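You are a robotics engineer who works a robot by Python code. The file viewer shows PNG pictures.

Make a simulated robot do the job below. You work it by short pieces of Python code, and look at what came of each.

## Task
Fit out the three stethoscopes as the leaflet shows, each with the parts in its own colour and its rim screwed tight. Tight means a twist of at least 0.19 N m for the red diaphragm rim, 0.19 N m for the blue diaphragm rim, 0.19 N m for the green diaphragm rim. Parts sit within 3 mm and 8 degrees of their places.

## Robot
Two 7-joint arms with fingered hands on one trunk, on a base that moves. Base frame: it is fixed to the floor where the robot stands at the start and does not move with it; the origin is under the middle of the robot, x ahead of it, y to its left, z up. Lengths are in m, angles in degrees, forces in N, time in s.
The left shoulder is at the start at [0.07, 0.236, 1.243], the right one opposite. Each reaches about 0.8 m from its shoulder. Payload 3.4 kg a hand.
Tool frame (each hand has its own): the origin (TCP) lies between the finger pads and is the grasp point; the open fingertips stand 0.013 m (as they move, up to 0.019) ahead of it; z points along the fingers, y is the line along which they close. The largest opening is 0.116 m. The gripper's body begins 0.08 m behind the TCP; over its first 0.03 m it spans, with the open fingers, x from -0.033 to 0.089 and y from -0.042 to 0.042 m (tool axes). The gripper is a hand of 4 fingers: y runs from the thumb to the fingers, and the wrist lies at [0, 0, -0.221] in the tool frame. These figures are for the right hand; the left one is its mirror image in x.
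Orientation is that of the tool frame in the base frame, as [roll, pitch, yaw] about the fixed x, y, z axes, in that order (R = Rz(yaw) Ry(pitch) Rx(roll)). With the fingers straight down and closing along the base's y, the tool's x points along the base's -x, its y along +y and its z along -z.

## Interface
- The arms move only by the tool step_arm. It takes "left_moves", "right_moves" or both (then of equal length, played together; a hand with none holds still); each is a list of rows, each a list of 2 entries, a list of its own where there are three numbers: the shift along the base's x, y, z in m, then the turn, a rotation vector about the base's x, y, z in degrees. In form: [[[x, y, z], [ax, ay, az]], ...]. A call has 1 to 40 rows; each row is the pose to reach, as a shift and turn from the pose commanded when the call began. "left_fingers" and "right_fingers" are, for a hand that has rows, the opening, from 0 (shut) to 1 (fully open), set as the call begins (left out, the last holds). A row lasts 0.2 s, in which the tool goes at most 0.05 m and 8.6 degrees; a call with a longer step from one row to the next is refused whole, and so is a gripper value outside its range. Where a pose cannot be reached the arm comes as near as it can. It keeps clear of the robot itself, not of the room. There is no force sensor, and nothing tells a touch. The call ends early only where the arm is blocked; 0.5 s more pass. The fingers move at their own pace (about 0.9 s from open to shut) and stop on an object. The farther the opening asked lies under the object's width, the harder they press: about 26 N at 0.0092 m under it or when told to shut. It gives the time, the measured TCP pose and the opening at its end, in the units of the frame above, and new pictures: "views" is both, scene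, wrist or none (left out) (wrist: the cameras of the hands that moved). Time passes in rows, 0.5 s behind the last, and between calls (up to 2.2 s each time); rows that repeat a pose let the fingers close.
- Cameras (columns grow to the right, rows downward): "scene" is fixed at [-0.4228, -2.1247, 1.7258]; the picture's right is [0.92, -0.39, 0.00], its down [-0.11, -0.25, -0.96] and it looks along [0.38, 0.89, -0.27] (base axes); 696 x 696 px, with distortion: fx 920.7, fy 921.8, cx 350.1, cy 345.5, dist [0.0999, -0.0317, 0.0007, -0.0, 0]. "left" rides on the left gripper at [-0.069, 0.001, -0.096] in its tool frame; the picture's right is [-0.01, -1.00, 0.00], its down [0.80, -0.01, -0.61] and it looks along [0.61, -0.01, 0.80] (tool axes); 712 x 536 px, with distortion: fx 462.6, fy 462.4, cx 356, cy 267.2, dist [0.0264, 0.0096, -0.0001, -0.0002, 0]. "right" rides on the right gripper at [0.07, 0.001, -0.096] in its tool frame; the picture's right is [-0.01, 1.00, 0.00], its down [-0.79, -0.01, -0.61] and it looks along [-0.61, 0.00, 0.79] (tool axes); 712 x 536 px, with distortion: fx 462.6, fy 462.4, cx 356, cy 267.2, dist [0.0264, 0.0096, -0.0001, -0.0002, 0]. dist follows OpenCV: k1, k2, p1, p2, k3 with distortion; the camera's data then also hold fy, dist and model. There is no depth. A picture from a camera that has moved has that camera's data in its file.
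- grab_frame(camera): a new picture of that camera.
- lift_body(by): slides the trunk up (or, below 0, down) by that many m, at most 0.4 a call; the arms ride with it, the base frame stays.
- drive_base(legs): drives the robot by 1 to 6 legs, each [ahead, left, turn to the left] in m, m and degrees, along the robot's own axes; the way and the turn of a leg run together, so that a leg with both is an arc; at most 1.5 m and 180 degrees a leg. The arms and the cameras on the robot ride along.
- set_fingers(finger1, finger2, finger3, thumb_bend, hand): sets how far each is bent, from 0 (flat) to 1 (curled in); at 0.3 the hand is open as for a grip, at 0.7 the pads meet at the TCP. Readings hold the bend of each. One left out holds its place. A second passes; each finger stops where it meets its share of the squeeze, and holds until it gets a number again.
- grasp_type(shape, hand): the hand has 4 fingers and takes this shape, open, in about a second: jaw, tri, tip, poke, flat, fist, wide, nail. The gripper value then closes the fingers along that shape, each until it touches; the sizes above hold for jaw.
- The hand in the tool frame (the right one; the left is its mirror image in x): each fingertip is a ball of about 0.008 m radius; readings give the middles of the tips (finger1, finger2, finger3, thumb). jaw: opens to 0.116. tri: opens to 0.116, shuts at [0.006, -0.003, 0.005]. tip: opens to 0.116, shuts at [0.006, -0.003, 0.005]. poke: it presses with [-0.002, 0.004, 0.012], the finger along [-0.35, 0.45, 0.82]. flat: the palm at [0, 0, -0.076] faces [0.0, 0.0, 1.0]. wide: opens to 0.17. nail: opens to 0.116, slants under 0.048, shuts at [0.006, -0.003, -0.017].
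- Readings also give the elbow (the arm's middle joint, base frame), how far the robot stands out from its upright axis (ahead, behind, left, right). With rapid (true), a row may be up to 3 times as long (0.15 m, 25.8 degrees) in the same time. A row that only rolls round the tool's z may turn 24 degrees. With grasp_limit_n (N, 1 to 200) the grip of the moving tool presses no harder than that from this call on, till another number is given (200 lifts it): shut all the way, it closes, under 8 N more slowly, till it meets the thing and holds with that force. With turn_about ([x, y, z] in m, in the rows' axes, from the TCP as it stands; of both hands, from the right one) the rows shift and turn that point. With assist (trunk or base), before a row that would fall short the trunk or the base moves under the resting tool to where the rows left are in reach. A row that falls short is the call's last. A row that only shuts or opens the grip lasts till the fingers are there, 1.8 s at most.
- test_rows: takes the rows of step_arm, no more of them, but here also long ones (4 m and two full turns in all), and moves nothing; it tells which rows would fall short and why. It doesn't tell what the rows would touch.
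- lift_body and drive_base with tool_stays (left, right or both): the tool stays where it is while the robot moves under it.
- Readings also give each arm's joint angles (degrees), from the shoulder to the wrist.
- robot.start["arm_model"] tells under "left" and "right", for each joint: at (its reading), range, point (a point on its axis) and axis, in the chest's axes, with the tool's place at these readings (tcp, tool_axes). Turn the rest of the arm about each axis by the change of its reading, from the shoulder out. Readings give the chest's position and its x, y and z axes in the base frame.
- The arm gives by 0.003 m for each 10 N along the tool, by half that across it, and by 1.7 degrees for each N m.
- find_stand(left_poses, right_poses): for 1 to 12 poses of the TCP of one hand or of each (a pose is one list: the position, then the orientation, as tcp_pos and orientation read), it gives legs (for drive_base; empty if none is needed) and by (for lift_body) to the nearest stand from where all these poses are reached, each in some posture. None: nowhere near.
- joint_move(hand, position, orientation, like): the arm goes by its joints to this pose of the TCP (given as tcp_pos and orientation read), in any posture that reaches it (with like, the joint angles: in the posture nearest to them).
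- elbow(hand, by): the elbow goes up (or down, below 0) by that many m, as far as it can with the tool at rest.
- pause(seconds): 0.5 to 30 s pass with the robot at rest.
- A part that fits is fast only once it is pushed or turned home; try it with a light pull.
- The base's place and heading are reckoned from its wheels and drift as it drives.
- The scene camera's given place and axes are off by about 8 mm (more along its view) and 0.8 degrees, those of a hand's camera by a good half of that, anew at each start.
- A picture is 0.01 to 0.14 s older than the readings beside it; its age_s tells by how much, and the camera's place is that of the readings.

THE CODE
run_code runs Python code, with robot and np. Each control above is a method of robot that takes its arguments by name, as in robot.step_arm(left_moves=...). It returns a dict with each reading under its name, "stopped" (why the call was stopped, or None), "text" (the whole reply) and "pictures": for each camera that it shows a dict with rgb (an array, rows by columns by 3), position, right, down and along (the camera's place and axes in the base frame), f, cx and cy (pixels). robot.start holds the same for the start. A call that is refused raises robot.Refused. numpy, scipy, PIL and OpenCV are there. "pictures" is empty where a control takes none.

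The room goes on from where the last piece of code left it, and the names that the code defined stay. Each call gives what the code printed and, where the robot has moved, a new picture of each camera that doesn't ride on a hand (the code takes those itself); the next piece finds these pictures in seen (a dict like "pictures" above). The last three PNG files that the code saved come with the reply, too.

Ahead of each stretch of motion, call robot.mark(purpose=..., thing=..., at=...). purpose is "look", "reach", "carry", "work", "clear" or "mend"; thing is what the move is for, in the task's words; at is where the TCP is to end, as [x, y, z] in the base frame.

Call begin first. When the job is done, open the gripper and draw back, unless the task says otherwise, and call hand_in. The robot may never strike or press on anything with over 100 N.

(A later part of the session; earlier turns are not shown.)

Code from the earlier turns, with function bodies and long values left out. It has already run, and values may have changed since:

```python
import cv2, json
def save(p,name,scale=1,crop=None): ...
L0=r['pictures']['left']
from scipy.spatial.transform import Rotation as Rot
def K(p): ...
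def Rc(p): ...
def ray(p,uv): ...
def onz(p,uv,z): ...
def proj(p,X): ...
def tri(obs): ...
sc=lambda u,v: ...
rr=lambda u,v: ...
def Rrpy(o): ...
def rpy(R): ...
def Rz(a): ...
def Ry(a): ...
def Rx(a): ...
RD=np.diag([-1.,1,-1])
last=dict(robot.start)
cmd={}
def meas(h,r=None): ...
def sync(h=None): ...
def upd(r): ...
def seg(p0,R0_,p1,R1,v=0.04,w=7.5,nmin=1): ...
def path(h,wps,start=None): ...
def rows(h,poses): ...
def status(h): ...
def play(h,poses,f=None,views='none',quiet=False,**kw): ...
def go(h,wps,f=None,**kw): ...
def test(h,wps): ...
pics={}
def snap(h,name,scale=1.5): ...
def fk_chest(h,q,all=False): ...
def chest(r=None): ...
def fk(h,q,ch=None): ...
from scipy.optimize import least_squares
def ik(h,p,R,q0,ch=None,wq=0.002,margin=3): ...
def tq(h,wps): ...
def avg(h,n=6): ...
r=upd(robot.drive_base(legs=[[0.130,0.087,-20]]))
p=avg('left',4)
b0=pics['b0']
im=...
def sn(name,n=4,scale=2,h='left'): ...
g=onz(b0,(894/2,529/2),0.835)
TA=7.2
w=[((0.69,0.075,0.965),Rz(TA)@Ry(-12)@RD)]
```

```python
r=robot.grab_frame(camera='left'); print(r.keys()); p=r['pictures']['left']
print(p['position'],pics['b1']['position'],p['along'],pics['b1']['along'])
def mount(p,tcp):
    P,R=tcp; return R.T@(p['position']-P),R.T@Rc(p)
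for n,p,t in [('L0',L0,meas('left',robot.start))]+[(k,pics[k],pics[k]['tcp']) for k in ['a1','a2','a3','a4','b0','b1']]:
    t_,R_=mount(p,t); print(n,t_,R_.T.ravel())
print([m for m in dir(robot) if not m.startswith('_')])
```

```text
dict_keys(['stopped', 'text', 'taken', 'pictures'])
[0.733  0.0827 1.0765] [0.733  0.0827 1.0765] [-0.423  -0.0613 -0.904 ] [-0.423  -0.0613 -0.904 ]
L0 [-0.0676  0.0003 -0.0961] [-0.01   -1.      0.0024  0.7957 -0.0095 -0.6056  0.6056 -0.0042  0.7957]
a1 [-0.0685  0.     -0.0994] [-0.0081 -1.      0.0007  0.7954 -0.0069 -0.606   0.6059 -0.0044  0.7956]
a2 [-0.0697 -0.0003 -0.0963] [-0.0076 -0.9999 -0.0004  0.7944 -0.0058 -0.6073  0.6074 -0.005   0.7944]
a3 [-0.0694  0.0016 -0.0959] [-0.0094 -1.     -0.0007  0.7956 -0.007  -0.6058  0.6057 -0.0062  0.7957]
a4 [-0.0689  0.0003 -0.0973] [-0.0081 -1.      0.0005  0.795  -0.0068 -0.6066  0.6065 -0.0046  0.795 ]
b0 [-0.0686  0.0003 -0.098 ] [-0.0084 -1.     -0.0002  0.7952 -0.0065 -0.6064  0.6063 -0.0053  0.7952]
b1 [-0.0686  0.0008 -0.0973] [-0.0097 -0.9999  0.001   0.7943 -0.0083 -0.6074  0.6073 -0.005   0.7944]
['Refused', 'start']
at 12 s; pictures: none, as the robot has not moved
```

```python
from scipy.ndimage import map_coordinates, gaussian_filter
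def orth(M):
    u,s,v=np.linalg.svd(M); return u@v
MT0=np.array([-0.069,0.001,-0.096]); MR0=orth(np.array([[-0.0082,-1,0],[0.7947,-0.0065,-0.607],[0.607,-0.005,0.7947]]).T)
def toolpose(p):
    R=orth(Rc(p))@MR0.T; return np.array(p['position'])-R@MT0,R
HE=np.zeros(6)  # tool-frame shift (m), tool-frame rotvec (rad)
def cam(p,he=None,dp=None,odo=None):
    he=HE if he is None else he
    P,R=toolpose(p)
    if dp is not None: P=P+dp[:3]; R=Rot.from_rotvec(dp[3:]).as_matrix()@R
    if odo is not None:
        Q=Rz(np.degrees(odo[2])); c=np.array([0.14,0.06,0]); P=Q@(P-c)+c+np.array([odo[0],odo[1],0]); R=Q@R
    M=R@Rot.from_rotvec(he[3:]).as_matrix()@MR0
    q=dict(p); q['position']=P+R@(MT0+he[:3]); q['right'],q['down'],q['along']=M.T
    return q
def rays(p,uv):
    n=cv2.undistortPoints(np.array(uv,float).reshape(-1,1,2),K(p),np.array(p['dist'],float)).reshape(-1,2)
    d=np.c_[n,np.ones(len(n))]@Rc(p).T; return d/np.linalg.norm(d,axis=1,keepdims=True)
def onzs(p,uv,z):
    d=rays(p,uv); return p['position']+d*((z-p['position'][2])/d[:,2])[:,None]
def chan(p,kind):
    im=p['rgb'].astype(float); r,g,b=im[...,0],im[...,1],im[...,2]
    return {'gray':(r+g+b)/3,'min':im.min(2),'R':r,'B':b,'red':r-g*1.4,'green':g-r,'blue':b-r,'sat':im.max(2)-im.min(2)}[kind]
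def edges(F,uv,nrm,pol,k=4,thr=4):
    s=np.arange(-k-1,k+1.01,0.25); out=[];ok=[]
    for a,n in zip(uv,nrm):
        P=a+s[:,None]*n
        if P.min()<1 or P[:,0].max()>F.shape[1]-2 or P[:,1].max()>F.shape[0]-2: out.append(a);ok.append(False);continue
        v=map_coordinates(F,[P[:,1],P[:,0]],order=1); d=np.gradient(gaussian_filter(v,2.0))*4
        d=d*pol if pol else np.abs(d)
        i=np.argmax(d[4:-4])+4
        den=d[i-1]-2*d[i]+d[i+1]; o=0.5*(d[i-1]-d[i+1])/den if den<0 else 0
        out.append(a+(s[i]+np.clip(o,-1,1)*0.25)*n); ok.append(d[i]>thr and 4<i<len(s)-5)
    return np.array(out),np.array(ok)
def circ(c,r,ang): 
    a=np.radians(ang); return np.array(c)+r*np.c_[np.cos(a),np.sin(a),0*a]
def circ_edges(p,c,r,kind,pol,ang=None,k=4,thr=4):
    ang=np.arange(0,360,5.) if ang is None else np.array(ang,float)
    uv=proj(p,circ(c,r,ang)); t=proj(p,circ(c,r,ang+1))-proj(p,circ(c,r,ang-1)); n=np.c_[t[:,1],-t[:,0]]; n/=np.linalg.norm(n,axis=1,keepdims=True)
    n*=np.sign(((proj(p,circ(c,r*1.05,ang))-uv)*n).sum(1))[:,None]
    e,ok=edges(chan(p,kind),uv,n,pol,k,thr); return e[ok]
def fitcirc(p,e,z,r=None):
    X=onzs(p,e,z)[:,:2]; c=X.mean(0)
    s=least_squares(lambda v:(np.linalg.norm(X-v[:2],axis=1)-(r or v[2]))*1000,[c[0],c[1],r or 0.02],loss='soft_l1',f_scale=0.15)
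    return np.r_[s.x[:2],z],(r or s.x[2]),np.median(np.abs(s.fun))
def quad(p,cor,kind='min',it=2):
    cor=np.array(cor,float);F=chan(p,kind)
    for _ in range(it):
        c=cor.mean(0);L=[]
        for i in range(4):
            a,b=cor[i],cor[(i+1)%4];t=(b-a)/np.linalg.norm(b-a);n=np.array([t[1],-t[0]]);n*=np.sign(n@(a-c))
            uv=a+(b-a)*np.linspace(.18,.82,14)[:,None]; e,ok=edges(F,uv,[n]*14,-1,2.5,8); e=e[ok]
            m=e.mean(0);nn=np.linalg.svd(e-m)[2][1];L.append(np.r_[nn,-nn@m])
        cor=np.array([(lambda x:x[:2]/x[2])(np.cross(L[i-1],L[i])) for i in range(4)])
    return cor
def label(p,uv):
    F=chan(p,'min'); u,v=int(round(uv[0])),int(round(uv[1])); m=(F>F[v,u]*0.7).astype(np.uint8)
    n,lab=cv2.connectedComponents(m); mm=(lab==lab[v,u]).astype(np.uint8)
    c=max(cv2.findContours(mm,cv2.RETR_EXTERNAL,cv2.CHAIN_APPROX_NONE)[0],key=len)
    for eps in np.arange(1,10,.5):
        a=cv2.approxPolyDP(c,eps,True)
        if len(a)==4:break
    return quad(p,a.reshape(4,2))
b1=pics['b1'];a3=pics['a3'];a4=pics['a4']
LB={}
for n,u0,u1 in [('b',(566,662),(422,596)),('g',(685,659),(581,593)),('r',(884,682),(844,619))]:
    c0=label(b0,np.array(u0)/2);c1=label(b1,np.array(u1)/2)
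    X0=onzs(b0,c0,0.835);X1=onzs(b1,c1,0.835)
    o=[np.argmin(np.linalg.norm((X1-X1.mean(0))-(x-X0.mean(0)),axis=1)) for x in X0]; c1=c1[o]
    LB[n]={'b0':c0,'b1':c1}
    for a,b in zip(c0,c1): print(n,tri([(b0,a),(b1,b)]))
```

```text
b (array([0.6032, 0.14  , 0.8415]), [array([0.2, 0.1]), array([-0.3, -0.1])])
b (array([0.5919, 0.1614, 0.8417]), [array([0.2, 0.1]), array([-0.2, -0.1])])
b (array([0.5802, 0.1551, 0.8419]), [array([0.2, 0.1]), array([-0.2, -0.1])])
b (array([0.5916, 0.1338, 0.8417]), [array([0.2, 0.1]), array([-0.2, -0.1])])
g (array([0.6054, 0.1143, 0.8413]), [array([0.3, 0.1]), array([-0.4, -0.2])])
g (array([0.5927, 0.114 , 0.8422]), [array([0.1, 0. ]), array([-0.1, -0. ])])
g (array([0.593 , 0.09  , 0.8423]), [array([0.2, 0.1]), array([-0.2, -0.1])])
g (array([0.6062, 0.0904, 0.8423]), [array([0.3, 0.1]), array([-0.4, -0.1])])
r (array([0.614 , 0.0278, 0.8428]), [array([0.2, 0. ]), array([-0.3, -0.1])])
r (array([0.5912, 0.0355, 0.8427]), [array([0.3, 0. ]), array([-0.3, -0.1])])
r (array([0.5872, 0.0231, 0.8432]), [array([0.2, 0. ]), array([-0.2, -0. ])])
r (array([0.6097, 0.0154, 0.8427]), [array([0.2, 0. ]), array([-0.3, -0. ])])
at 12 s; pictures: none, as the robot has not moved
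```

```python
a1=pics['a1'];a2=pics['a2']
Pa=tri([(a3,(545/1.5,17/1.5)),(a2,(935/2,590/2))]); print(Pa)
P1=tri([(a3,(366/1.5,251/1.5)),(a2,(727/2,968/2))])[0];P2=tri([(a3,(521/1.5,269/1.5)),(a2,(953/2,928/2))])[0];P3=tri([(a3,(361/1.5,112/1.5)),(a2,(713/2,771/2))])[0]
print(P1,P2,P3)
def rect(p,O,ex,ey,W,H,s):
    u,v=np.meshgrid(np.arange(W),np.arange(H)); X=O+u[...,None]*s*ex+v[...,None]*s*ey
    uv=proj(p,X.reshape(-1,3)).reshape(H,W,2).astype(np.float32)
    return cv2.remap(p['rgb'],uv[...,0],uv[...,1],cv2.INTER_CUBIC),uv
ex=(P2-P1);ex/=np.linalg.norm(ex);ey=P1-P3;ey-=ex*(ex@ey);ey/=np.linalg.norm(ey)
O=P1-0.22*ex-0.26*ey
ims=[rect(p,O,ex,ey,900,560,0.0005) for p in (a1,a2,a3)]
save(np.vstack([i[0] for i in ims]),'c1.png')
```

```text
(array([0.8575, 0.4215, 0.9598]), [array([ 1.5, -5.9]), array([-0.2,  5. ])])
[0.7759 0.511  0.8259] [0.7901 0.4101 0.8253] [0.8155 0.5155 0.9046]
at 12 s; pictures: c1.png
```

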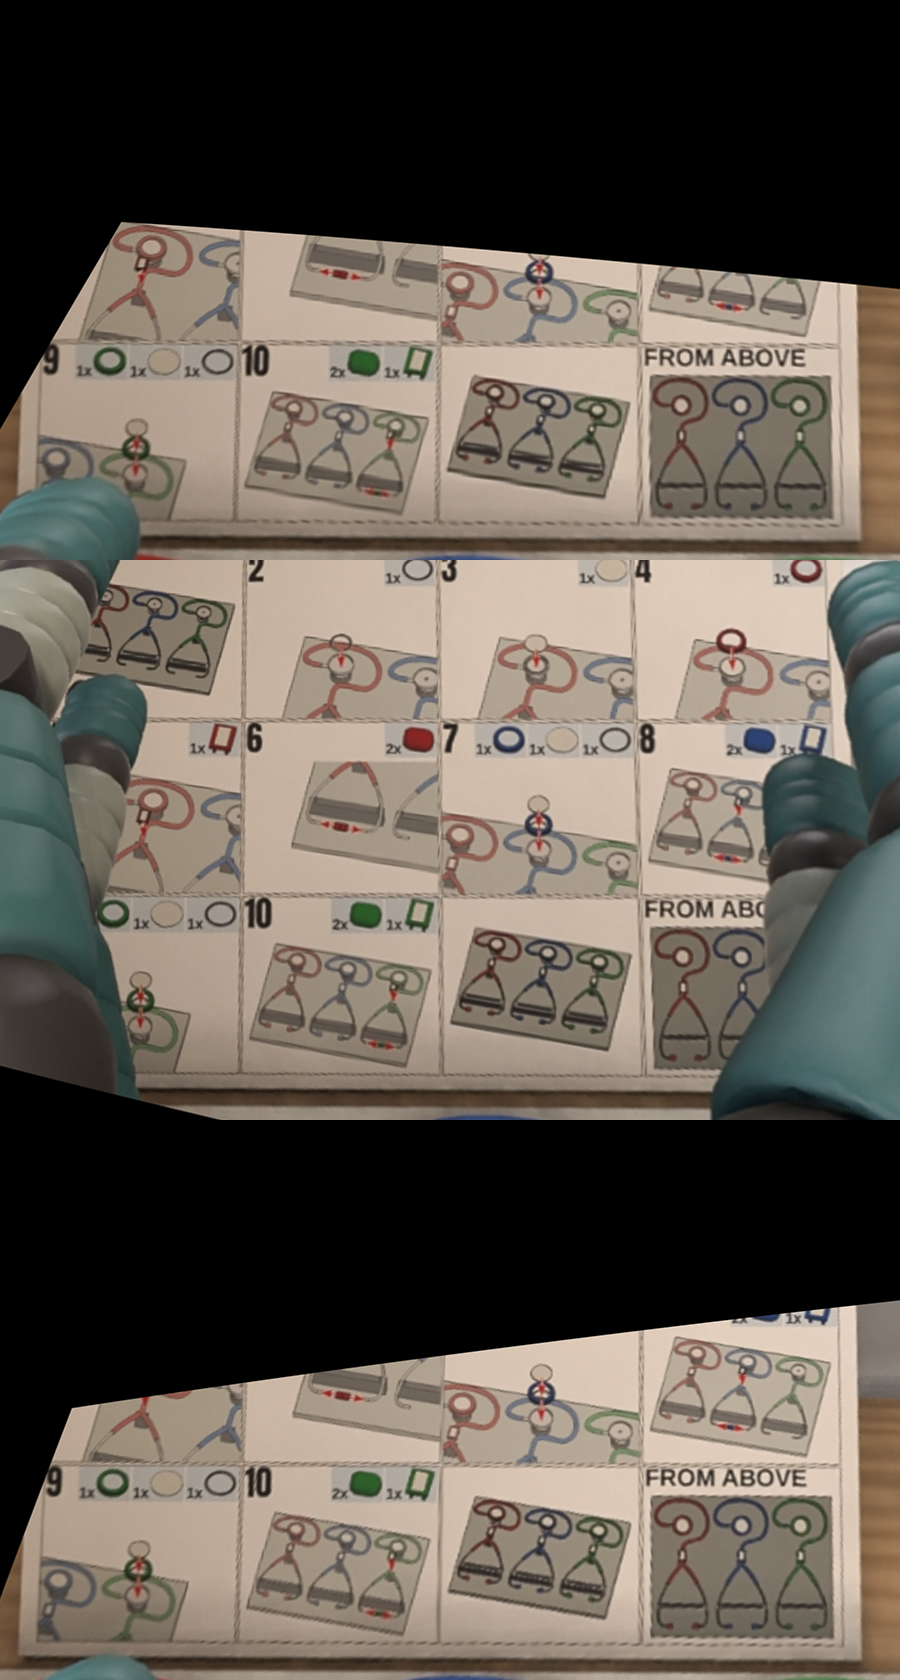

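```python
def tmatch(A,B,pt,w=18,s=16):
    x,y=int(pt[0]),int(pt[1])
    if x-w-s<0 or y-w-s<0 or x+w+s>=A.shape[1] or y+w+s>=A.shape[0]: return None
    T=A[y-w:y+w+1,x-w:x+w+1];I=B[y-w-s:y+w+s+1,x-w-s:x+w+s+1]
    if T.max(2).min()==0: return None
    r=cv2.matchTemplate(I,T,cv2.TM_CCOEFF_NORMED);_,m,_,(i,j)=cv2.minMaxLoc(r)
    if m<0.9 or i in(0,2*s) or j in (0,2*s): return None
    sp=lambda a,b,c:0.5*(a-c)/(a-2*b+c)
    return np.array([x+i-s+sp(*r[j,i-1:i+2]),y+j-s+sp(*r[j-1:j+2,i])])
look=lambda uv,pt:np.array([map_coordinates(uv[...,k],[[pt[1]],[pt[0]]],order=1)[0] for k in (0,1)])
TR=[]
g3=cv2.cvtColor(ims[2][0],cv2.COLOR_RGB2GRAY)
for pt in cv2.goodFeaturesToTrack(g3,80,0.02,30,blockSize=9).reshape(-1,2):
    pt=np.round(pt)
    if pt[0]>835 or pt[1]>520: continue
    t={'a3':look(ims[2][1],pt)}
    for n,i in (('a1',0),('a2',1)):
        m=tmatch(ims[2][0],ims[i][0],pt)
        if m is not None: t[n]=look(ims[i][1],m)
    if len(t)==3: TR.append(t)
print(len(TR))
for n in LB:
    for i in range(4): TR.append({k:LB[n][k][i] for k in LB[n]})
c=label(a4,(770/1.5,232/1.5)); X=onzs(a4,c,0.842); X0=onzs(b0,LB['b']['b0'],0.842)
for i in range(4):
    j=np.argmin(np.linalg.norm((X-X.mean(0))-(X0[i]-X0.mean(0)),axis=1)); TR[-12+i]['a4']=c[j]
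print(X.mean(0)-X0.mean(0))
def blob(p,uv,kind='gray',pol=-1,w=6):
    F=chan(p,kind)*pol; u,v=int(round(uv[0])),int(round(uv[1])); W=F[v-w:v+w+1,u-w:u+w+1]; bg=np.median(W); W=np.clip(W-bg-0.3*(W.max()-bg),0,None)
    yy,xx=np.mgrid[-w:w+1,-w:w+1]; return np.array([u+(W*xx).sum()/W.sum(),v+(W*yy).sum()/W.sum()])
TR.append({'a1':blob(a1,(684/1.5,286/1.5)),'a3':blob(a3,(667/1.5,395/1.5))})
TR.append({'a1':blob(a1,(415/1.5,321/1.5)),'a3':blob(a3,(369/1.5,360/1.5))})
f15=lambda u,v:np.array([(u+.5)/1.5-.5,(v+.5)/1.5-.5]); f2=lambda u,v:np.array([(u+.5)/2-.5,(v+.5)/2-.5])
MAN=[{'a1':f15(677,560),'a3':f15(572,704),'a4':f15(382,145)},{'a1':f15(528,585),'a3':f15(396,687),'a4':f15(207,73)},{'a3':f15(758,727),'a4':f15(564,216)},
     {'a1':f15(766,194),'a3':f15(785,321),'b0':f2(415,94)}]
def BA(TR,sig,extra=None,sp=0.0004,sr=0.08,verbose=True):
    names=sorted({k for t in TR for k in t}); nv=len(names)
    X0=np.array([tri([(cam(pics[k]),t[k]) for k in t])[0] for t in TR])
    idx={k:[i for i,t in enumerate(TR) if k in t] for k in names}; ob={k:np.array([TR[i][k] for i in idx[k]]) for k in names}; sig=np.array(sig)
    def f(v):
        he=v[:6];odo=v[6:9];dp=v[9:9+6*nv].reshape(nv,6);X=v[9+6*nv:].reshape(-1,3);r=[]
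        for j,k in enumerate(names):
            c=cam(pics[k],he,dp[j],odo if k[0]=='a' else None); e=((proj(c,X[idx[k]])-ob[k])/sig[idx[k],None]).ravel(); r.append(np.sign(e)*np.sqrt(2*(np.sqrt(1+e*e)-1)))
        r+=[he[:3]/0.004,he[3:]/np.radians(0.5),odo/[0.01,0.01,0.02],(dp[:,:3]/sp).ravel(),(dp[:,3:]/np.radians(sr)).ravel()]
        return np.concatenate(r)
    s=least_squares(f,np.r_[HE,np.zeros(3+6*nv),X0.ravel()],x_scale=1e-3,max_nfev=40)
    C=np.linalg.inv(s.jac.T@s.jac);sd=np.sqrt(np.diag(C));v=s.x
    print('cost',2*s.cost,'n',len(s.fun)-len(v))
    print('he mm',v[:3]*1e3,'+-',sd[:3]*1e3,'deg',np.degrees(v[3:6]),'+-',np.degrees(sd[3:6]));print('odo',v[6:9])
    if verbose:
        for j,k in enumerate(names): d=v[9+6*j:15+6*j];print(k,np.round(d[:3]*1e3,2),np.round(np.degrees(d[3:]),2))
    return v[:6],v[6:9],v[9+6*nv:].reshape(-1,3)
he,odo,X=BA(TR+MAN,[0.2]*len(TR)+[0.6]*len(MAN)); print(X[-18:])
```

```text
48
[-0.0037  0.0026  0.    ]
cost 25.411893361173956 n 176
he mm [-4.122  -0.8686 -3.8896] +- [1.5253 1.9904 0.9736] deg [ 0.164  -0.4701 -0.0196] +- [0.1569 0.1969 0.1726]
odo [ 0.0005 -0.0001 -0.0049]
a1 [ 0.11  0.08 -0.28] [-0.03  0.03  0.02]
a2 [-0.    0.09 -0.05] [ 0.01 -0.   -0.  ]
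a3 [-0.15 -0.28  0.3 ] [ 0.02 -0.01 -0.02]
a4 [0.04 0.11 0.03] [ 0.01 -0.01  0.01]
b0 [0.03 0.05 0.11] [ 0.01 -0.01 -0.01]
b1 [-0.03 -0.05 -0.11] [-0.01 -0.    0.01]
[[0.6071 0.1396 0.8424]
 [0.5956 0.1611 0.8424]
 [0.5838 0.1548 0.8425]
 [0.5953 0.1333 0.8424]
 [0.6092 0.1136 0.8421]
 [0.5964 0.1133 0.8428]
 [0.5966 0.089  0.8428]
 [0.6099 0.0894 0.843 ]
 [0.6175 0.026  0.8431]
 [0.5945 0.0338 0.8429]
 [0.5904 0.0212 0.8434]
 [0.6132 0.0133 0.8429]
 [0.7066 0.305  0.8709]
 [0.6867 0.4711 0.8692]
 [0.5393 0.3269 0.8723]
 [0.5294 0.4073 0.8716]
 [0.5495 0.2406 0.8716]
 [0.7997 0.2272 0.8317]]
at 12 s; pictures: none, as the robot has not moved
```

```python
HE=he.copy(); ODO=odo.copy()
def draw(p,curves,name,scale=2,crop=None,pts=None):
    x0,y0=(crop[0],crop[1]) if crop else (0,0)
    im=p['rgb'][crop[1]:crop[3],crop[0]:crop[2]] if crop else p['rgb']
    im=cv2.resize(im,None,fx=scale,fy=scale,interpolation=cv2.INTER_CUBIC).copy()
    cols=[(255,255,0),(0,255,255),(255,0,255),(255,128,0)]
    for i,c in enumerate(curves):
        uv=(np.array(c)-[x0,y0]+.5)*scale-.5
        cv2.polylines(im,[np.round(uv*16).astype(np.int32)],False,cols[i%4],1,cv2.LINE_AA,4)
    for q in (pts if pts is not None else []):
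        uv=(np.array(q)-[x0,y0]+.5)*scale-.5; cv2.circle(im,tuple(np.round(uv*16).astype(int).tolist()),24,(255,0,0),-1,cv2.LINE_AA,4)
    if name: save(im,name)
    return im
def sph(c,X,r):
    d=X-c['position'];D=np.linalg.norm(d);d=d/D;a=np.cross(d,[0.3,0.2,1]);a/=np.linalg.norm(a);b=np.cross(d,a);t=np.radians(np.arange(0,361,10))
    return proj(c,X-d*r*r/D+r*np.sqrt(1-r*r/D/D)*(np.cos(t)[:,None]*a+np.sin(t)[:,None]*b))
def tipcurves(p,he=None):
    c=cam(p,he);P,R=toolpose(p);return [sph(c,P+R@t,0.008) for t in p['tips']]
draw(b1,tipcurves(b1)+tipcurves(b1,np.zeros(6)),'c1.png',2)
def fit2(views,c,r,kind,pol,k=4,ang=None,fixr=False,fixz=False,it=3,thr=4):
    v=np.r_[c,r]
    for _ in range(it):
        E=[(cam(p),circ_edges(cam(p),v[:3],v[3],kind,pol,ang,k,thr)) for p in views]
        def f(u):
            z=c[2] if fixz else u[2]
            return np.concatenate([(np.linalg.norm(onzs(q,e,z)[:,:2]-u[:2],axis=1)-(r if fixr else u[3]))*1000 for q,e in E])
        s=least_squares(f,v,loss='soft_l1',f_scale=0.15,x_scale=1e-3);v=s.x; k=max(2,k*0.6)
    return v,round(float(np.median(np.abs(s.fun))),3),len(s.fun)
DI={};GA={};RI={}
for n,u in [('b',547),('g',724),('r',900)]:
    DI[n]=fit2([b0,b1],onz(cam(b0),(u/2,369/2),0.84),0.022,'min',-1,k=6);print('dia',n,DI[n])
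for n,u in [('b',549),('g',722),('r',894)]:
    GA[n]=fit2([b0,b1],onz(cam(b0),(u/2,528/2),0.84),0.021,'R',1,k=4,thr=2);print('gas out',n,GA[n])
    print('gas in',fit2([b0,b1],GA[n][0][:3],0.0172,'R',-1,k=3,thr=2))
```

```text
dia b (array([0.7067, 0.1668, 0.8419, 0.0219]), 0.046, 144)
dia g (array([0.7148, 0.1011, 0.8421, 0.0219]), 0.035, 144)
dia r (array([0.7229, 0.0355, 0.8423, 0.0219]), 0.042, 144)
gas out b (array([0.6471, 0.1593, 0.8422, 0.0219]), 0.103, 139)
gas in (array([0.6472, 0.1592, 0.8419, 0.0173]), 0.126, 123)
gas out g (array([0.6552, 0.0937, 0.842 , 0.0218]), 0.11, 144)
gas in (array([0.6554, 0.0934, 0.8425, 0.0173]), 0.189, 129)
gas out r (array([0.6634, 0.0281, 0.8424, 0.0218]), 0.113, 144)
gas in (array([0.6635, 0.0282, 0.8425, 0.0171]), 0.107, 128)
at 12 s; pictures: c1.png
```

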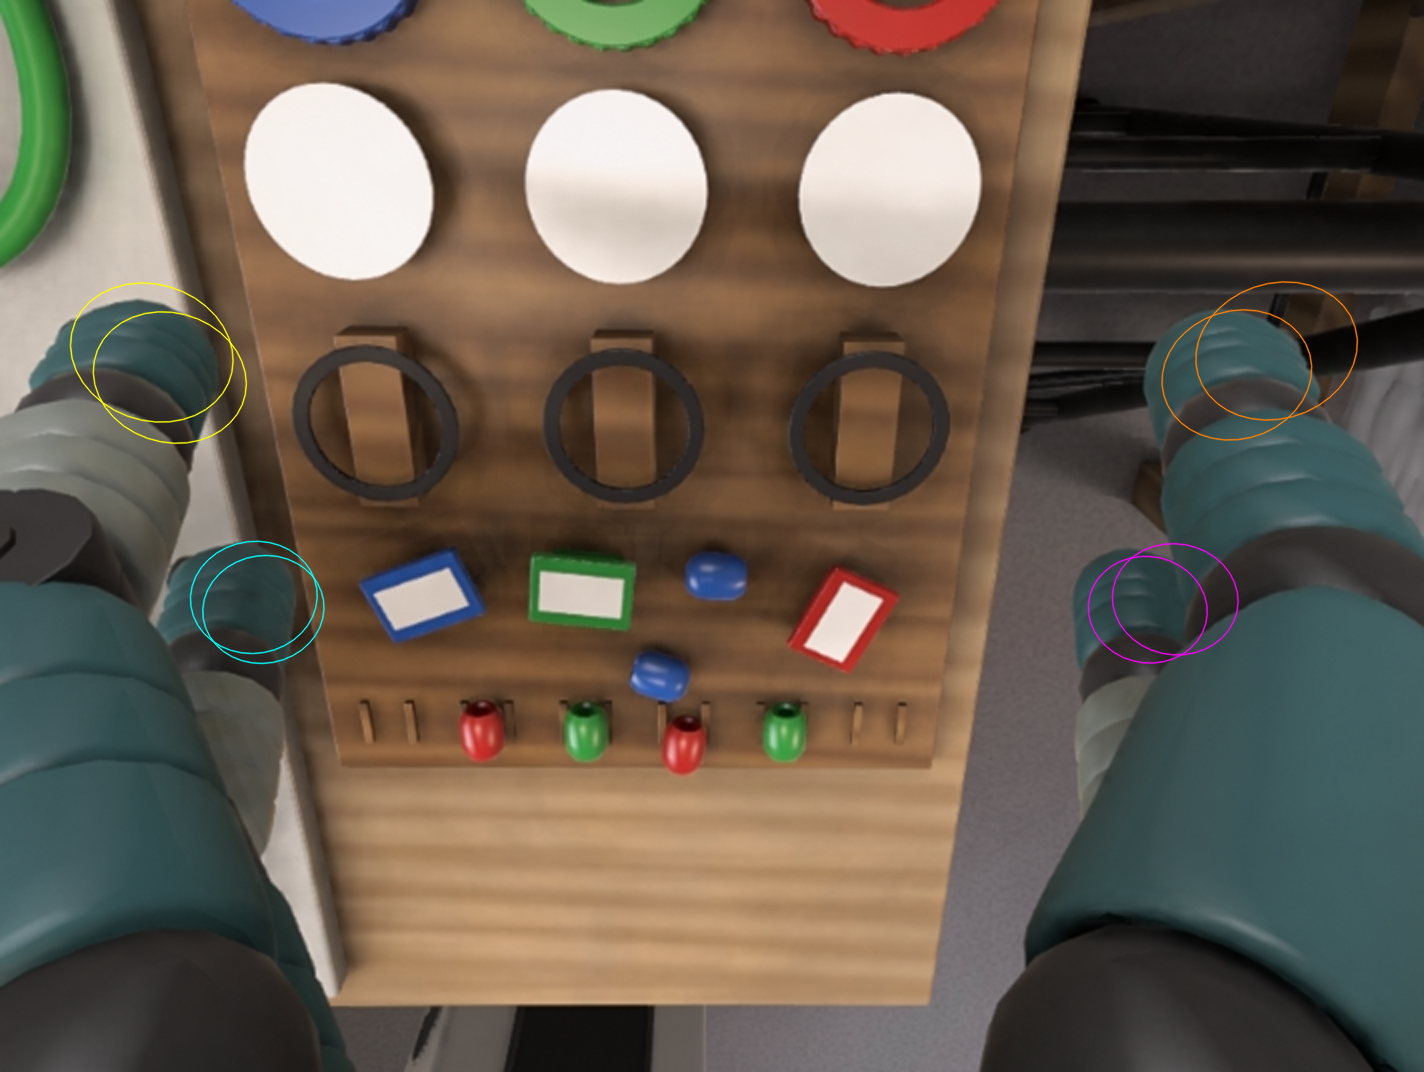

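```python
st=np.stack([pics[k]['rgb'].astype(float) for k in ['a1','a2','a3','a4','b0','b1']]+[L0['rgb'].astype(float)])
teal=((st[...,1]+st[...,2])/2-st[...,0])/(st.mean(3)+10)
Ft=np.median(teal,0)*200
ini=[((70,186),37,(170,380)),((116,302),30,(190,380)),((566,303),30,(160,340)),((612,190),38,(160,370))]
FE=[]
for c,r,(x0,x1) in ini:
    a=np.radians(np.arange(x0,x1,5.));n=np.c_[np.cos(a),np.sin(a)]
    e,ok=edges(Ft,np.array(c)+r*n,n,-1,10,5);FE.append(e[ok])
im=draw(b1,[],None,5,(0,130,180,350),np.vstack(FE[:2]));im2=draw(b1,[],None,5,(520,130,700,350),np.vstack(FE[2:]))
save(np.hstack([im,im2]),'c1.png')
```

```text
at 12 s; pictures: c1.png
```

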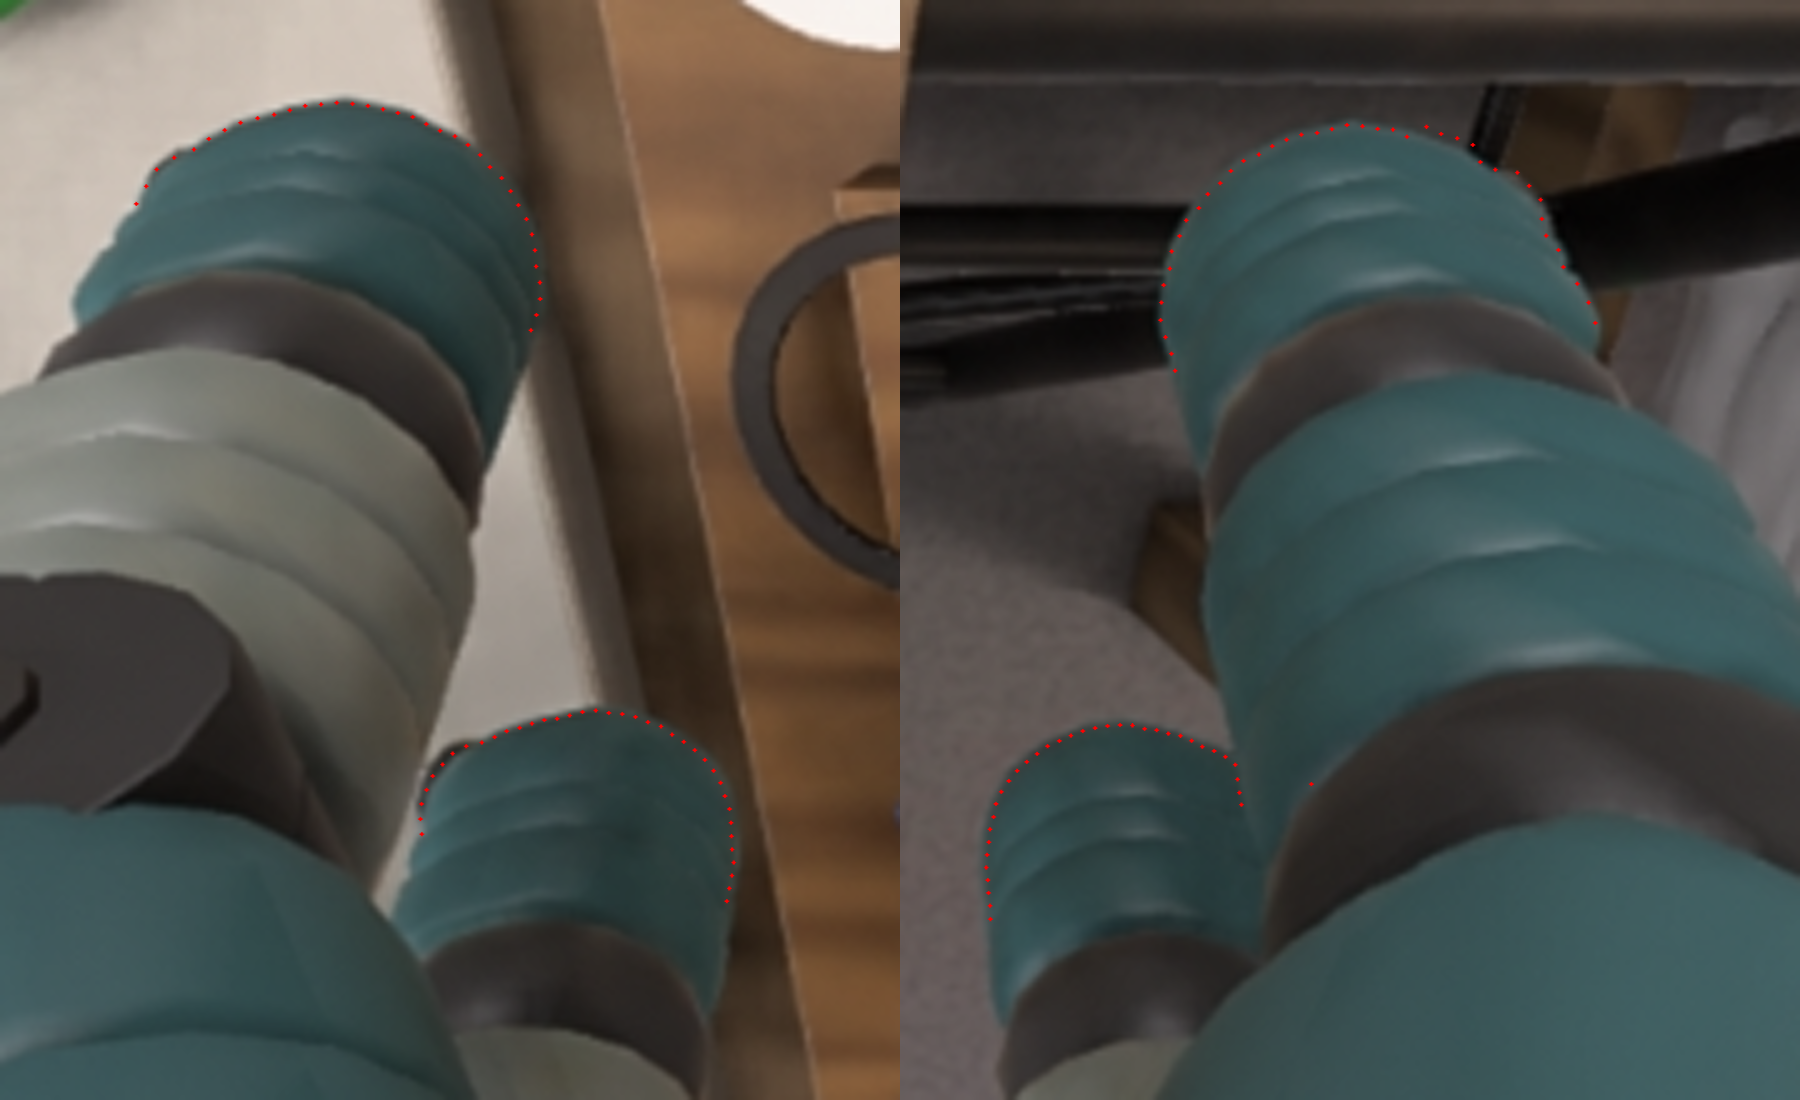

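```python
TIP0=np.array([[-.019,.066,.005],[.019,.066,.005],[.019,-.066,.005],[-.019,-.066,.005]])
FN=[]
for (c,r,_),e,side in zip(ini,FE,(1,1,-1,-1)):
    a=np.degrees(np.arctan2(-(e[:,1]-c[1]),side*(e[:,0]-c[0]))); e=e[(a>0)&(a<100)]
    n=cv2.undistortPoints(e.reshape(-1,1,2),K(b1),np.array(b1['dist'])).reshape(-1,2); d=np.c_[n,np.ones(len(n))]; FN.append(d/np.linalg.norm(d,axis=1,keepdims=True))
def tipres(he,u):
    o=MT0+he[:3];M=Rot.from_rotvec(he[3:]).as_matrix()@MR0;r=[]
    for t,d in zip(TIP0,FN):
        X=t+[0,np.sign(t[1])*u[1],u[2]]-o;D=d@M.T; r.append(np.linalg.norm(np.cross(D,X),axis=1)-0.008-u[0])
    return np.concatenate(r)
s=least_squares(lambda v:np.r_[tipres(v[:6],v[6:])/0.0005,v[:3]/0.004,v[3:6]/0.009,v[6:]/0.0007],np.r_[HE,0,0,0],x_scale=1e-3)
print(s.x[:3]*1e3,np.degrees(s.x[3:6]),s.x[6:]*1e3,np.std(tipres(s.x[:6],s.x[6:]))*1e3)
def BA(TR,sig,sp=0.0003,sr=0.05,verbose=True,usetips=True,extra=None):
    names=sorted({k for t in TR for k in t}); nv=len(names)
    X0=np.array([tri([(cam(pics[k]),t[k]) for k in t])[0] for t in TR])
    idx={k:[i for i,t in enumerate(TR) if k in t] for k in names}; ob={k:np.array([TR[i][k] for i in idx[k]]) for k in names}; sig=np.array(sig)
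    def f(v):
        he=v[:6];odo=v[6:9];u=v[9:12];dp=v[12:12+6*nv].reshape(nv,6);X=v[12+6*nv:].reshape(-1,3);r=[]
        for j,k in enumerate(names):
            c=cam(pics[k],he,dp[j],odo if k[0]=='a' else None); e=((proj(c,X[idx[k]])-ob[k])/sig[idx[k],None]).ravel(); r.append(np.sign(e)*np.sqrt(2*(np.sqrt(1+e*e)-1)))
        r+=[he[:3]/0.004,he[3:]/np.radians(0.5),odo/[0.01,0.01,0.02],(dp[:,:3]/sp).ravel(),(dp[:,3:]/np.radians(sr)).ravel(),u/0.0007]
        if usetips: r.append(tipres(he,u)/0.0012)
        return np.concatenate(r)
    s=least_squares(f,np.r_[HE,np.zeros(6+6*nv),X0.ravel()],x_scale=1e-3,max_nfev=40)
    C=np.linalg.inv(s.jac.T@s.jac);sd=np.sqrt(np.diag(C));v=s.x
    print('cost',2*s.cost,'n',len(s.fun)-len(v),'tip',v[9:12]*1e3)
    print('he mm',v[:3]*1e3,'+-',sd[:3]*1e3,'deg',np.degrees(v[3:6]),'+-',np.degrees(sd[3:6]));print('odo',v[6:9])
    if verbose:
        for j,k in enumerate(names): d=v[12+6*j:18+6*j];print(k,np.round(d[:3]*1e3,2),np.round(np.degrees(d[3:]),2))
    return v[:6],v[6:9],v[12+6*nv:].reshape(-1,3)
he,odo,X=BA(TR+MAN,[0.2]*len(TR)+[0.6]*len(MAN)); print(X[-18:])
HE=he.copy();ODO=odo.copy()
for n in 'bgr':
    DI[n]=fit2([b0,b1],DI[n][0][:3],0.022,'min',-1,k=10);print('dia',n,DI[n])
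    GA[n]=fit2([b0,b1],DI[n][0][:3]+[-0.0595,-0.0074,0],0.0218,'R',1,k=3,thr=2);print('gas out',n,GA[n])
```

```text
[-3.798  -4.0018 -4.0662] [ 0.1291 -0.1381 -0.0936] [-0.4899  0.5723  0.1245] 0.0911560928377182
cost 34.40823572077225 n 252 tip [-0.1538  0.4321  0.2507]
he mm [-3.0455 -3.9351 -3.5364] +- [0.5501 0.3535 0.6103] deg [ 0.1411 -0.4797 -0.0471] +- [0.0937 0.1455 0.1055]
odo [ 0.0001 -0.0006 -0.0052]
a1 [ 0.45  0.04 -0.32] [-0.03 -0.01  0.01]
a2 [-0.05  0.16  0.04] [ 0.01 -0.    0.01]
a3 [-0.31 -0.28  0.27] [ 0.02  0.   -0.02]
a4 [-0.09  0.07  0.01] [0.01 0.01 0.01]
b0 [-0.01  0.03  0.06] [ 0.01 -0.   -0.  ]
b1 [ 0.01 -0.03 -0.06] [-0. -0.  0.]
[[0.607  0.1362 0.8427]
 [0.5955 0.1577 0.8427]
 [0.5838 0.1514 0.8428]
 [0.5952 0.1299 0.8427]
 [0.6091 0.1103 0.8424]
 [0.5963 0.1101 0.8431]
 [0.5966 0.0858 0.8432]
 [0.6099 0.0862 0.8433]
 [0.6175 0.023  0.8434]
 [0.5945 0.0308 0.8432]
 [0.5904 0.0183 0.8437]
 [0.6132 0.0104 0.8432]
 [0.7065 0.3012 0.87  ]
 [0.6866 0.4673 0.8683]
 [0.5393 0.3231 0.8716]
 [0.5294 0.4035 0.8711]
 [0.5496 0.2369 0.8712]
 [0.799  0.2238 0.8318]]
dia b (array([0.7063, 0.1635, 0.8421, 0.0219]), 0.049, 144)
gas out b (array([0.6469, 0.1559, 0.8425, 0.0218]), 0.083, 139)
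dia g (array([0.7144, 0.0979, 0.8426, 0.0218]), 0.051, 144)
gas out g (array([0.655 , 0.0905, 0.8425, 0.0217]), 0.093, 144)
dia r (array([0.7225, 0.0327, 0.8433, 0.0218]), 0.064, 144)
gas out r (array([0.6633, 0.0253, 0.8431, 0.0217]), 0.104, 142)
at 12 s; pictures: none, as the robot has not moved
```

```python
print(toolpose(b1)[0],rpy(toolpose(b1)[1]),cmd['left'][0])
G=GA['r'][0][:3].copy()
RT=Rz(TA)@RD
r=go('left',[((G[0],G[1],0.885),RT,dict(v=0.03))],f=0.39)
print(r['left_fingertips'],r['left_bend'])
p=sn('b2',scale=0); print(toolpose(p)[0],rpy(toolpose(p)[1]))
print(fit2([p],G,0.0218,'R',1,k=4,thr=2,fixr=True,ang=np.arange(-120,121,5)))
draw(p,tipcurves(p)+[proj(cam(p),circ(G,0.0218,np.arange(0,361,5)))],'c1.png',2)
```

```text
[0.6861 0.0754 0.9682] [-179.8398   12.0706 -172.7146] [0.69  0.075 0.965]
left t=13.1 pos [0.6601 0.025  0.8856] rpy [180.0, 0.2, -172.6] err mm [-3.2 -0.3  0.6] deg [ 0.03 -0.2   0.2 ] w 0.0465 q [50.9, 30.7, -60.5, 88.5, -123.6, 95.0, -14.5] elb [0.5206, 0.2992, 1.0963] stopped None
[[-0.0192, 0.0317, 0.0051], [0.0187, 0.0321, 0.0049], [0.0195, -0.0318, 0.0046], [-0.0196, -0.0318, 0.005]] [0.53, 0.53, 0.53, 0.54]
[0.6607 0.0248 0.8862] [ 179.7926    0.1613 -172.6267]
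(array([0.663 , 0.0245, 0.8405, 0.0218]), 0.118, 48)
at 13 s; pictures: scene, c1.png
```

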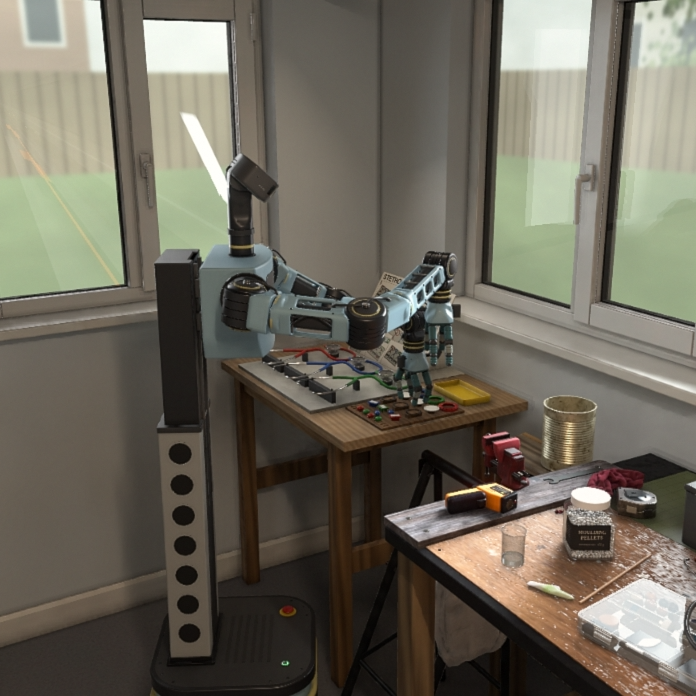

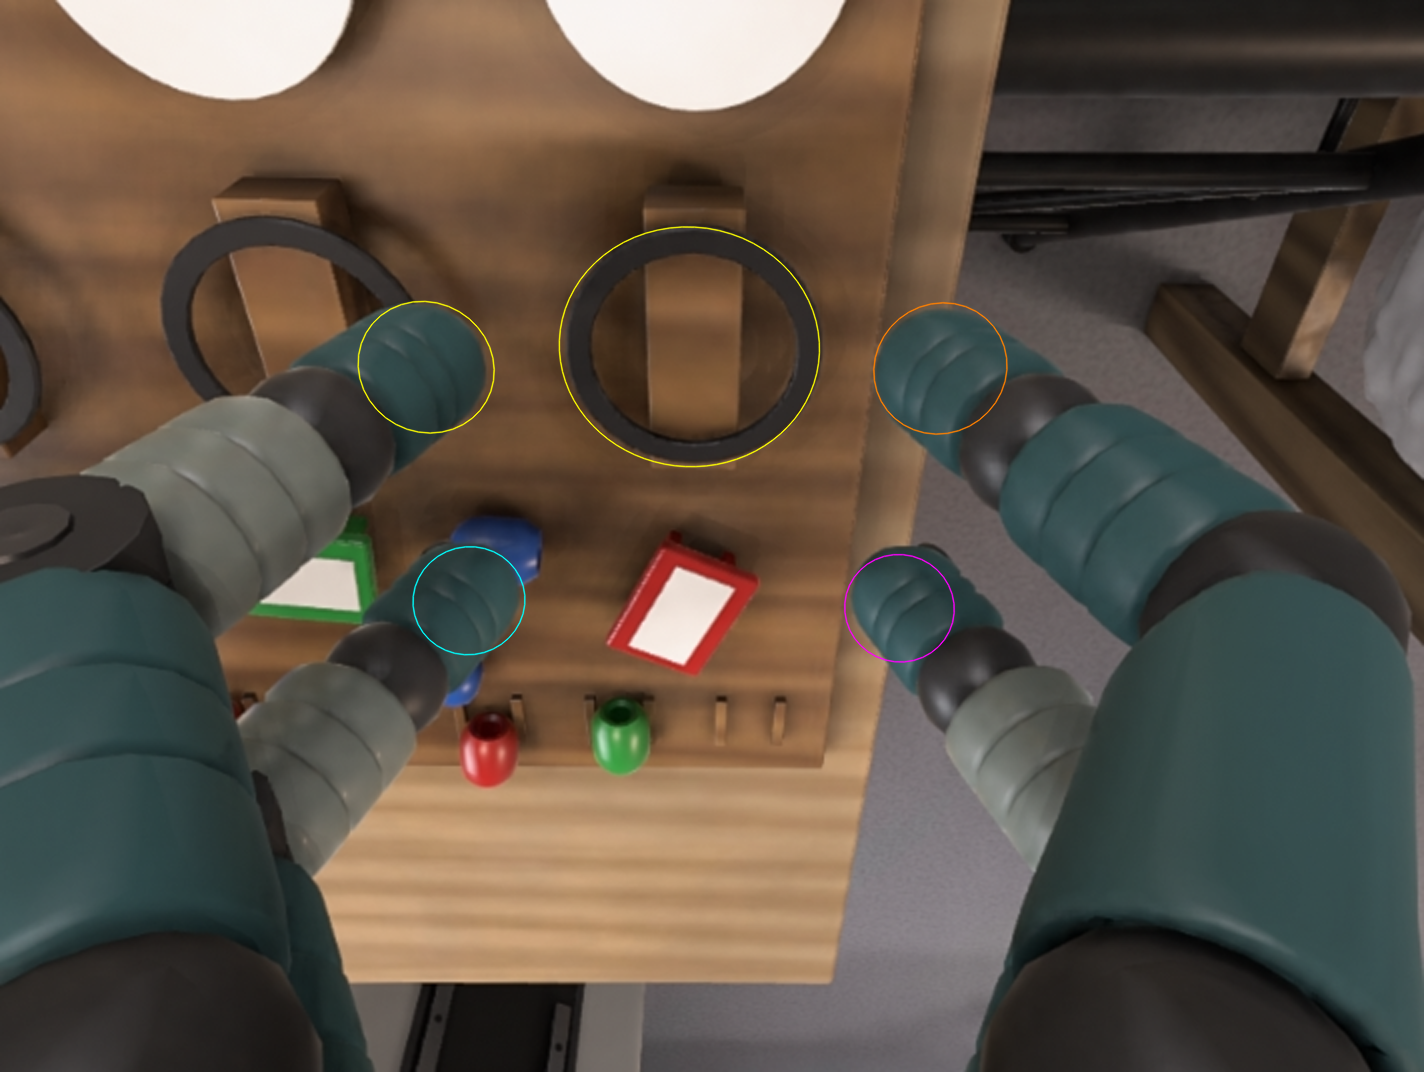

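```python
b2=pics['b2']
for n,u in [('r',(683,614))]:
    c1=label(b2,np.array(u)/2);X0=onzs(cam(b0),LB[n]['b0'],0.843);X1=onzs(cam(b2),c1,0.843)
    o=[np.argmin(np.linalg.norm((X1-X1.mean(0))-(x-X0.mean(0)),axis=1)) for x in X0]; LB[n]['b2']=c1[o]
    for i in range(4): TR[-6+i]['b2']=LB[n]['b2'][i]; print(tri([(cam(pics[k]),TR[-6+i][k]) for k in TR[-6+i]]))
def rad(q,e,c,z): return np.linalg.norm(onzs(q,e,z)[:,:2]-c[:2],axis=1)
def fitring(views,v0,kind,pol,inner=True,k=3,thr=2,prior=None,angs=None):
    v=np.array(v0,float) # x,y,ztop,th,R,r
    for it in range(3):
        E=[]
        for j,p in enumerate(views):
            q=cam(p);c=v[:3]-[0,0,v[3]/2];a=angs[j] if angs else None
            E.append((q,circ_edges(q,c,v[4],kind,pol,a,k,thr),circ_edges(q,c,v[5],kind,-pol,a,k,thr) if inner else None))
        def f(u):
            r=[]
            for q,eo,ei in E:
                r.append((np.min([rad(q,eo,u,u[2]-u[3]*t) for t in (0,.5,1)],0)-u[4])*1000)
                if inner: r.append((np.maximum(rad(q,ei,u,u[2]),rad(q,ei,u,u[2]-u[3]))-u[5])*1000)
            r.append((u-v0)*(np.array(prior) if prior is not None else 1e-1))
            return np.concatenate(r)
        s=least_squares(f,v,loss='soft_l1',f_scale=0.15,x_scale=1e-3);v=s.x;k=max(2.5,k*.6)
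    return v,round(float(np.median(np.abs(s.fun))),3),len(s.fun)
v0=[G[0],G[1],0.842,0.002,0.0213,0.0173]
for vs in ([b0,b1,b2],[b1,b2],[b0,b2],[b0,b1],[b2]): print(fitring(vs,v0,'R',1,k=4))
save(b2,'c1.png',8,(270,85,420,245))
```

```text
(array([0.6169, 0.0225, 0.8417]), [array([0.1, 0.3]), array([ 0.4, -0.5]), array([-0.6,  0.1])])
(array([0.5938, 0.0303, 0.8415]), [array([0.1, 0.3]), array([ 0.3, -0.5]), array([-0.6,  0.1])])
(array([0.5896, 0.0177, 0.8417]), [array([0. , 0.3]), array([ 0.3, -0.6]), array([-0.5,  0.3])])
(array([0.6126, 0.0099, 0.8416]), [array([0. , 0.3]), array([ 0.3, -0.5]), array([-0.5,  0.2])])
(array([0.6629, 0.0247, 0.8413, 0.001 , 0.0217, 0.0173]), 0.171, 418)
(array([0.6622, 0.0245, 0.8399, 0.0014, 0.0219, 0.0176]), 0.092, 285)
(array([0.6631, 0.0247, 0.8415, 0.0009, 0.0217, 0.0173]), 0.126, 285)
(array([0.6633, 0.0253, 0.8436, 0.0012, 0.0216, 0.0172]), 0.097, 275)
(array([0.7323, 0.0308, 0.9859, 0.    , 0.    , 0.    ]), 0.0, 150)
at 13 s; pictures: c1.png
```

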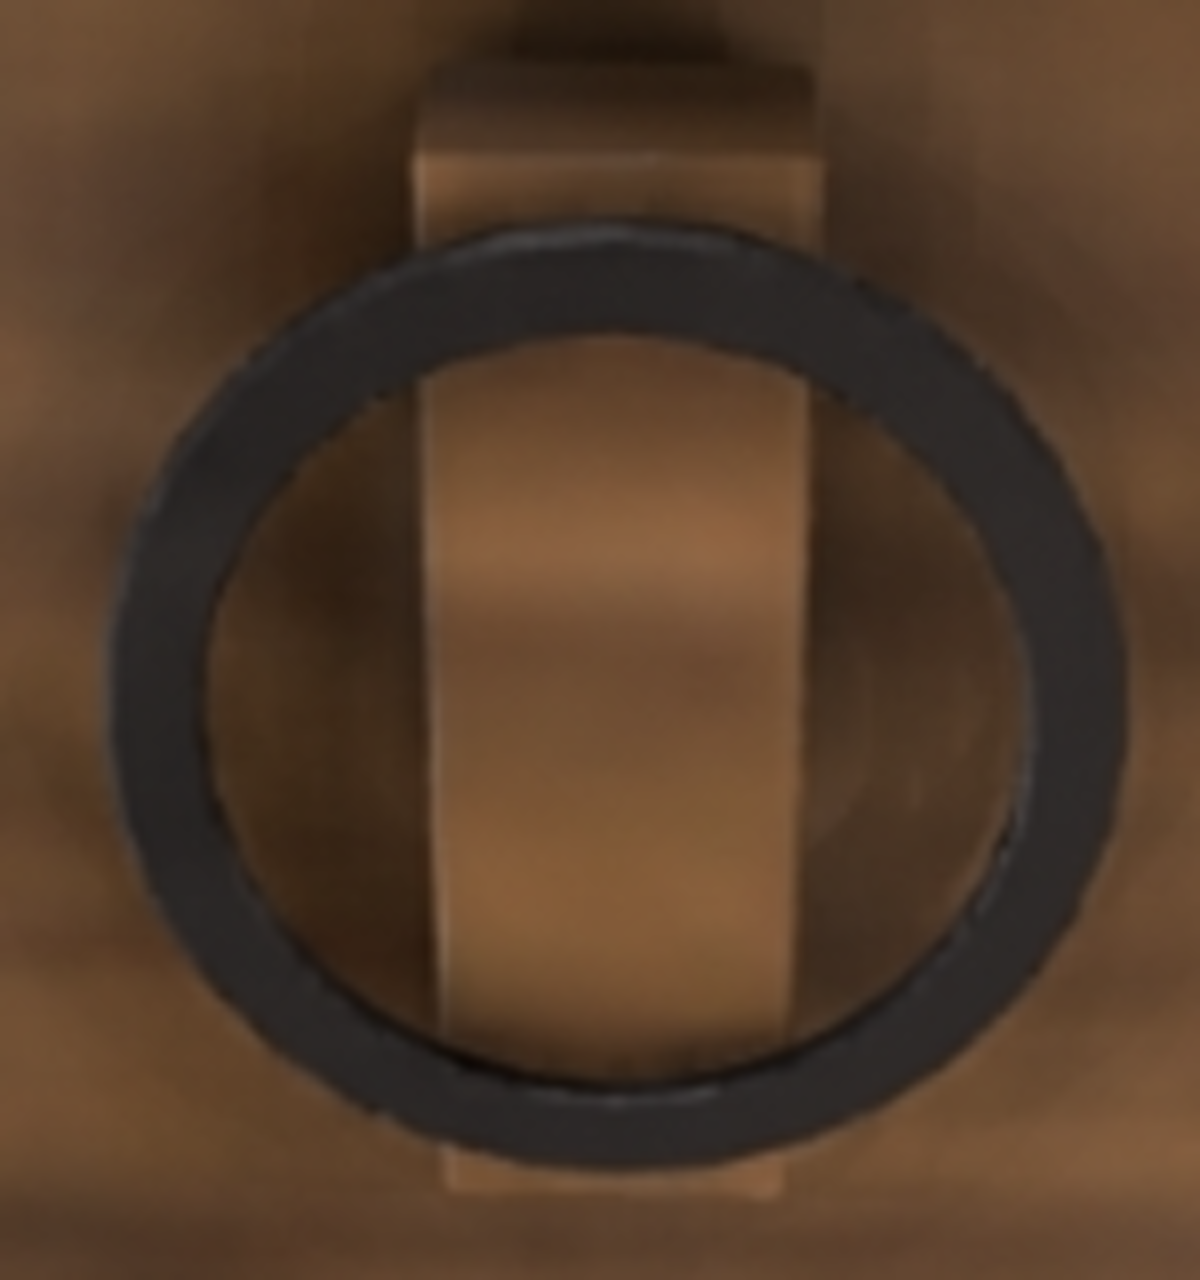

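```python
he,odo,X=BA(TR+MAN,[0.2]*len(TR)+[0.6]*len(MAN),sp=0.0004,sr=0.06); print(X[-10:-6]); HE=he.copy();ODO=odo.copy()
for vs in ([b0,b1,b2],[b1,b2],[b0,b2]): print(fitring(vs,v0,'R',1,k=4))
gv=fitring([b0,b1,b2],v0,'R',1,k=4)[0]
off=toolpose(b2)[0]-cmd['left'][0]; print('off',off)
tgt=np.array([gv[0],gv[1],gv[2]+0.002+0.005]); print(tgt)
r=go('left',[(tgt-off,RT,dict(v=0.015))])
p=sn('b3',scale=0); print(toolpose(p)[0],rpy(toolpose(p)[1]))
draw(p,tipcurves(p)+[proj(cam(p),circ(gv[:3],gv[4],np.arange(0,361,5)))],'c1.png',3,(150,100,550,400))
```

```text
cost 33.53418972020989 n 260 tip [-0.1967  0.3996  0.2137]
he mm [-3.0036 -3.9025 -3.5759] +- [0.5577 0.3684 0.7   ] deg [ 0.1478 -0.4746 -0.08  ] +- [0.1026 0.158  0.111 ]
odo [-0.0007 -0.0006 -0.0044]
a1 [ 0.52  0.03 -0.33] [-0.03 -0.01  0.01]
a2 [-0.05  0.19  0.03] [ 0.   -0.    0.01]
a3 [-0.33 -0.3   0.31] [ 0.02  0.   -0.02]
a4 [-0.14  0.08  0.01] [0.   0.01 0.  ]
b0 [-0.08  0.01  0.16] [-0.    0.01 -0.02]
b1 [ 0.11 -0.19 -0.32] [-0.   -0.02  0.02]
b2 [-0.03  0.17  0.13] [ 0.    0.01 -0.  ]
[[0.6169 0.0224 0.8419]
 [0.5938 0.0302 0.8417]
 [0.5896 0.0176 0.8418]
 [0.6126 0.0098 0.8417]]
(array([0.6629, 0.0246, 0.8415, 0.0011, 0.0217, 0.0173]), 0.158, 417)
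(array([0.6622, 0.0244, 0.8401, 0.0014, 0.0219, 0.0176]), 0.089, 285)
(array([0.6631, 0.0246, 0.8416, 0.0009, 0.0217, 0.0173]), 0.104, 284)
off [-0.0025 -0.0005  0.0012]
[0.6629 0.0246 0.8485]
left t=14.3 pos [0.6638 0.0258 0.8483] rpy [180.0, 0.2, -172.6] err mm [-1.6  0.7  1. ] deg [ 0.03 -0.2   0.2 ] w 0.0456 q [48.9, 29.4, -62.4, 83.8, -125.6, 89.9, -16.4] elb [0.5151, 0.2934, 1.0878] stopped None
[0.6631 0.0238 0.8506] [ 179.891     0.2454 -172.6503]
at 14 s; pictures: scene, c1.png
```

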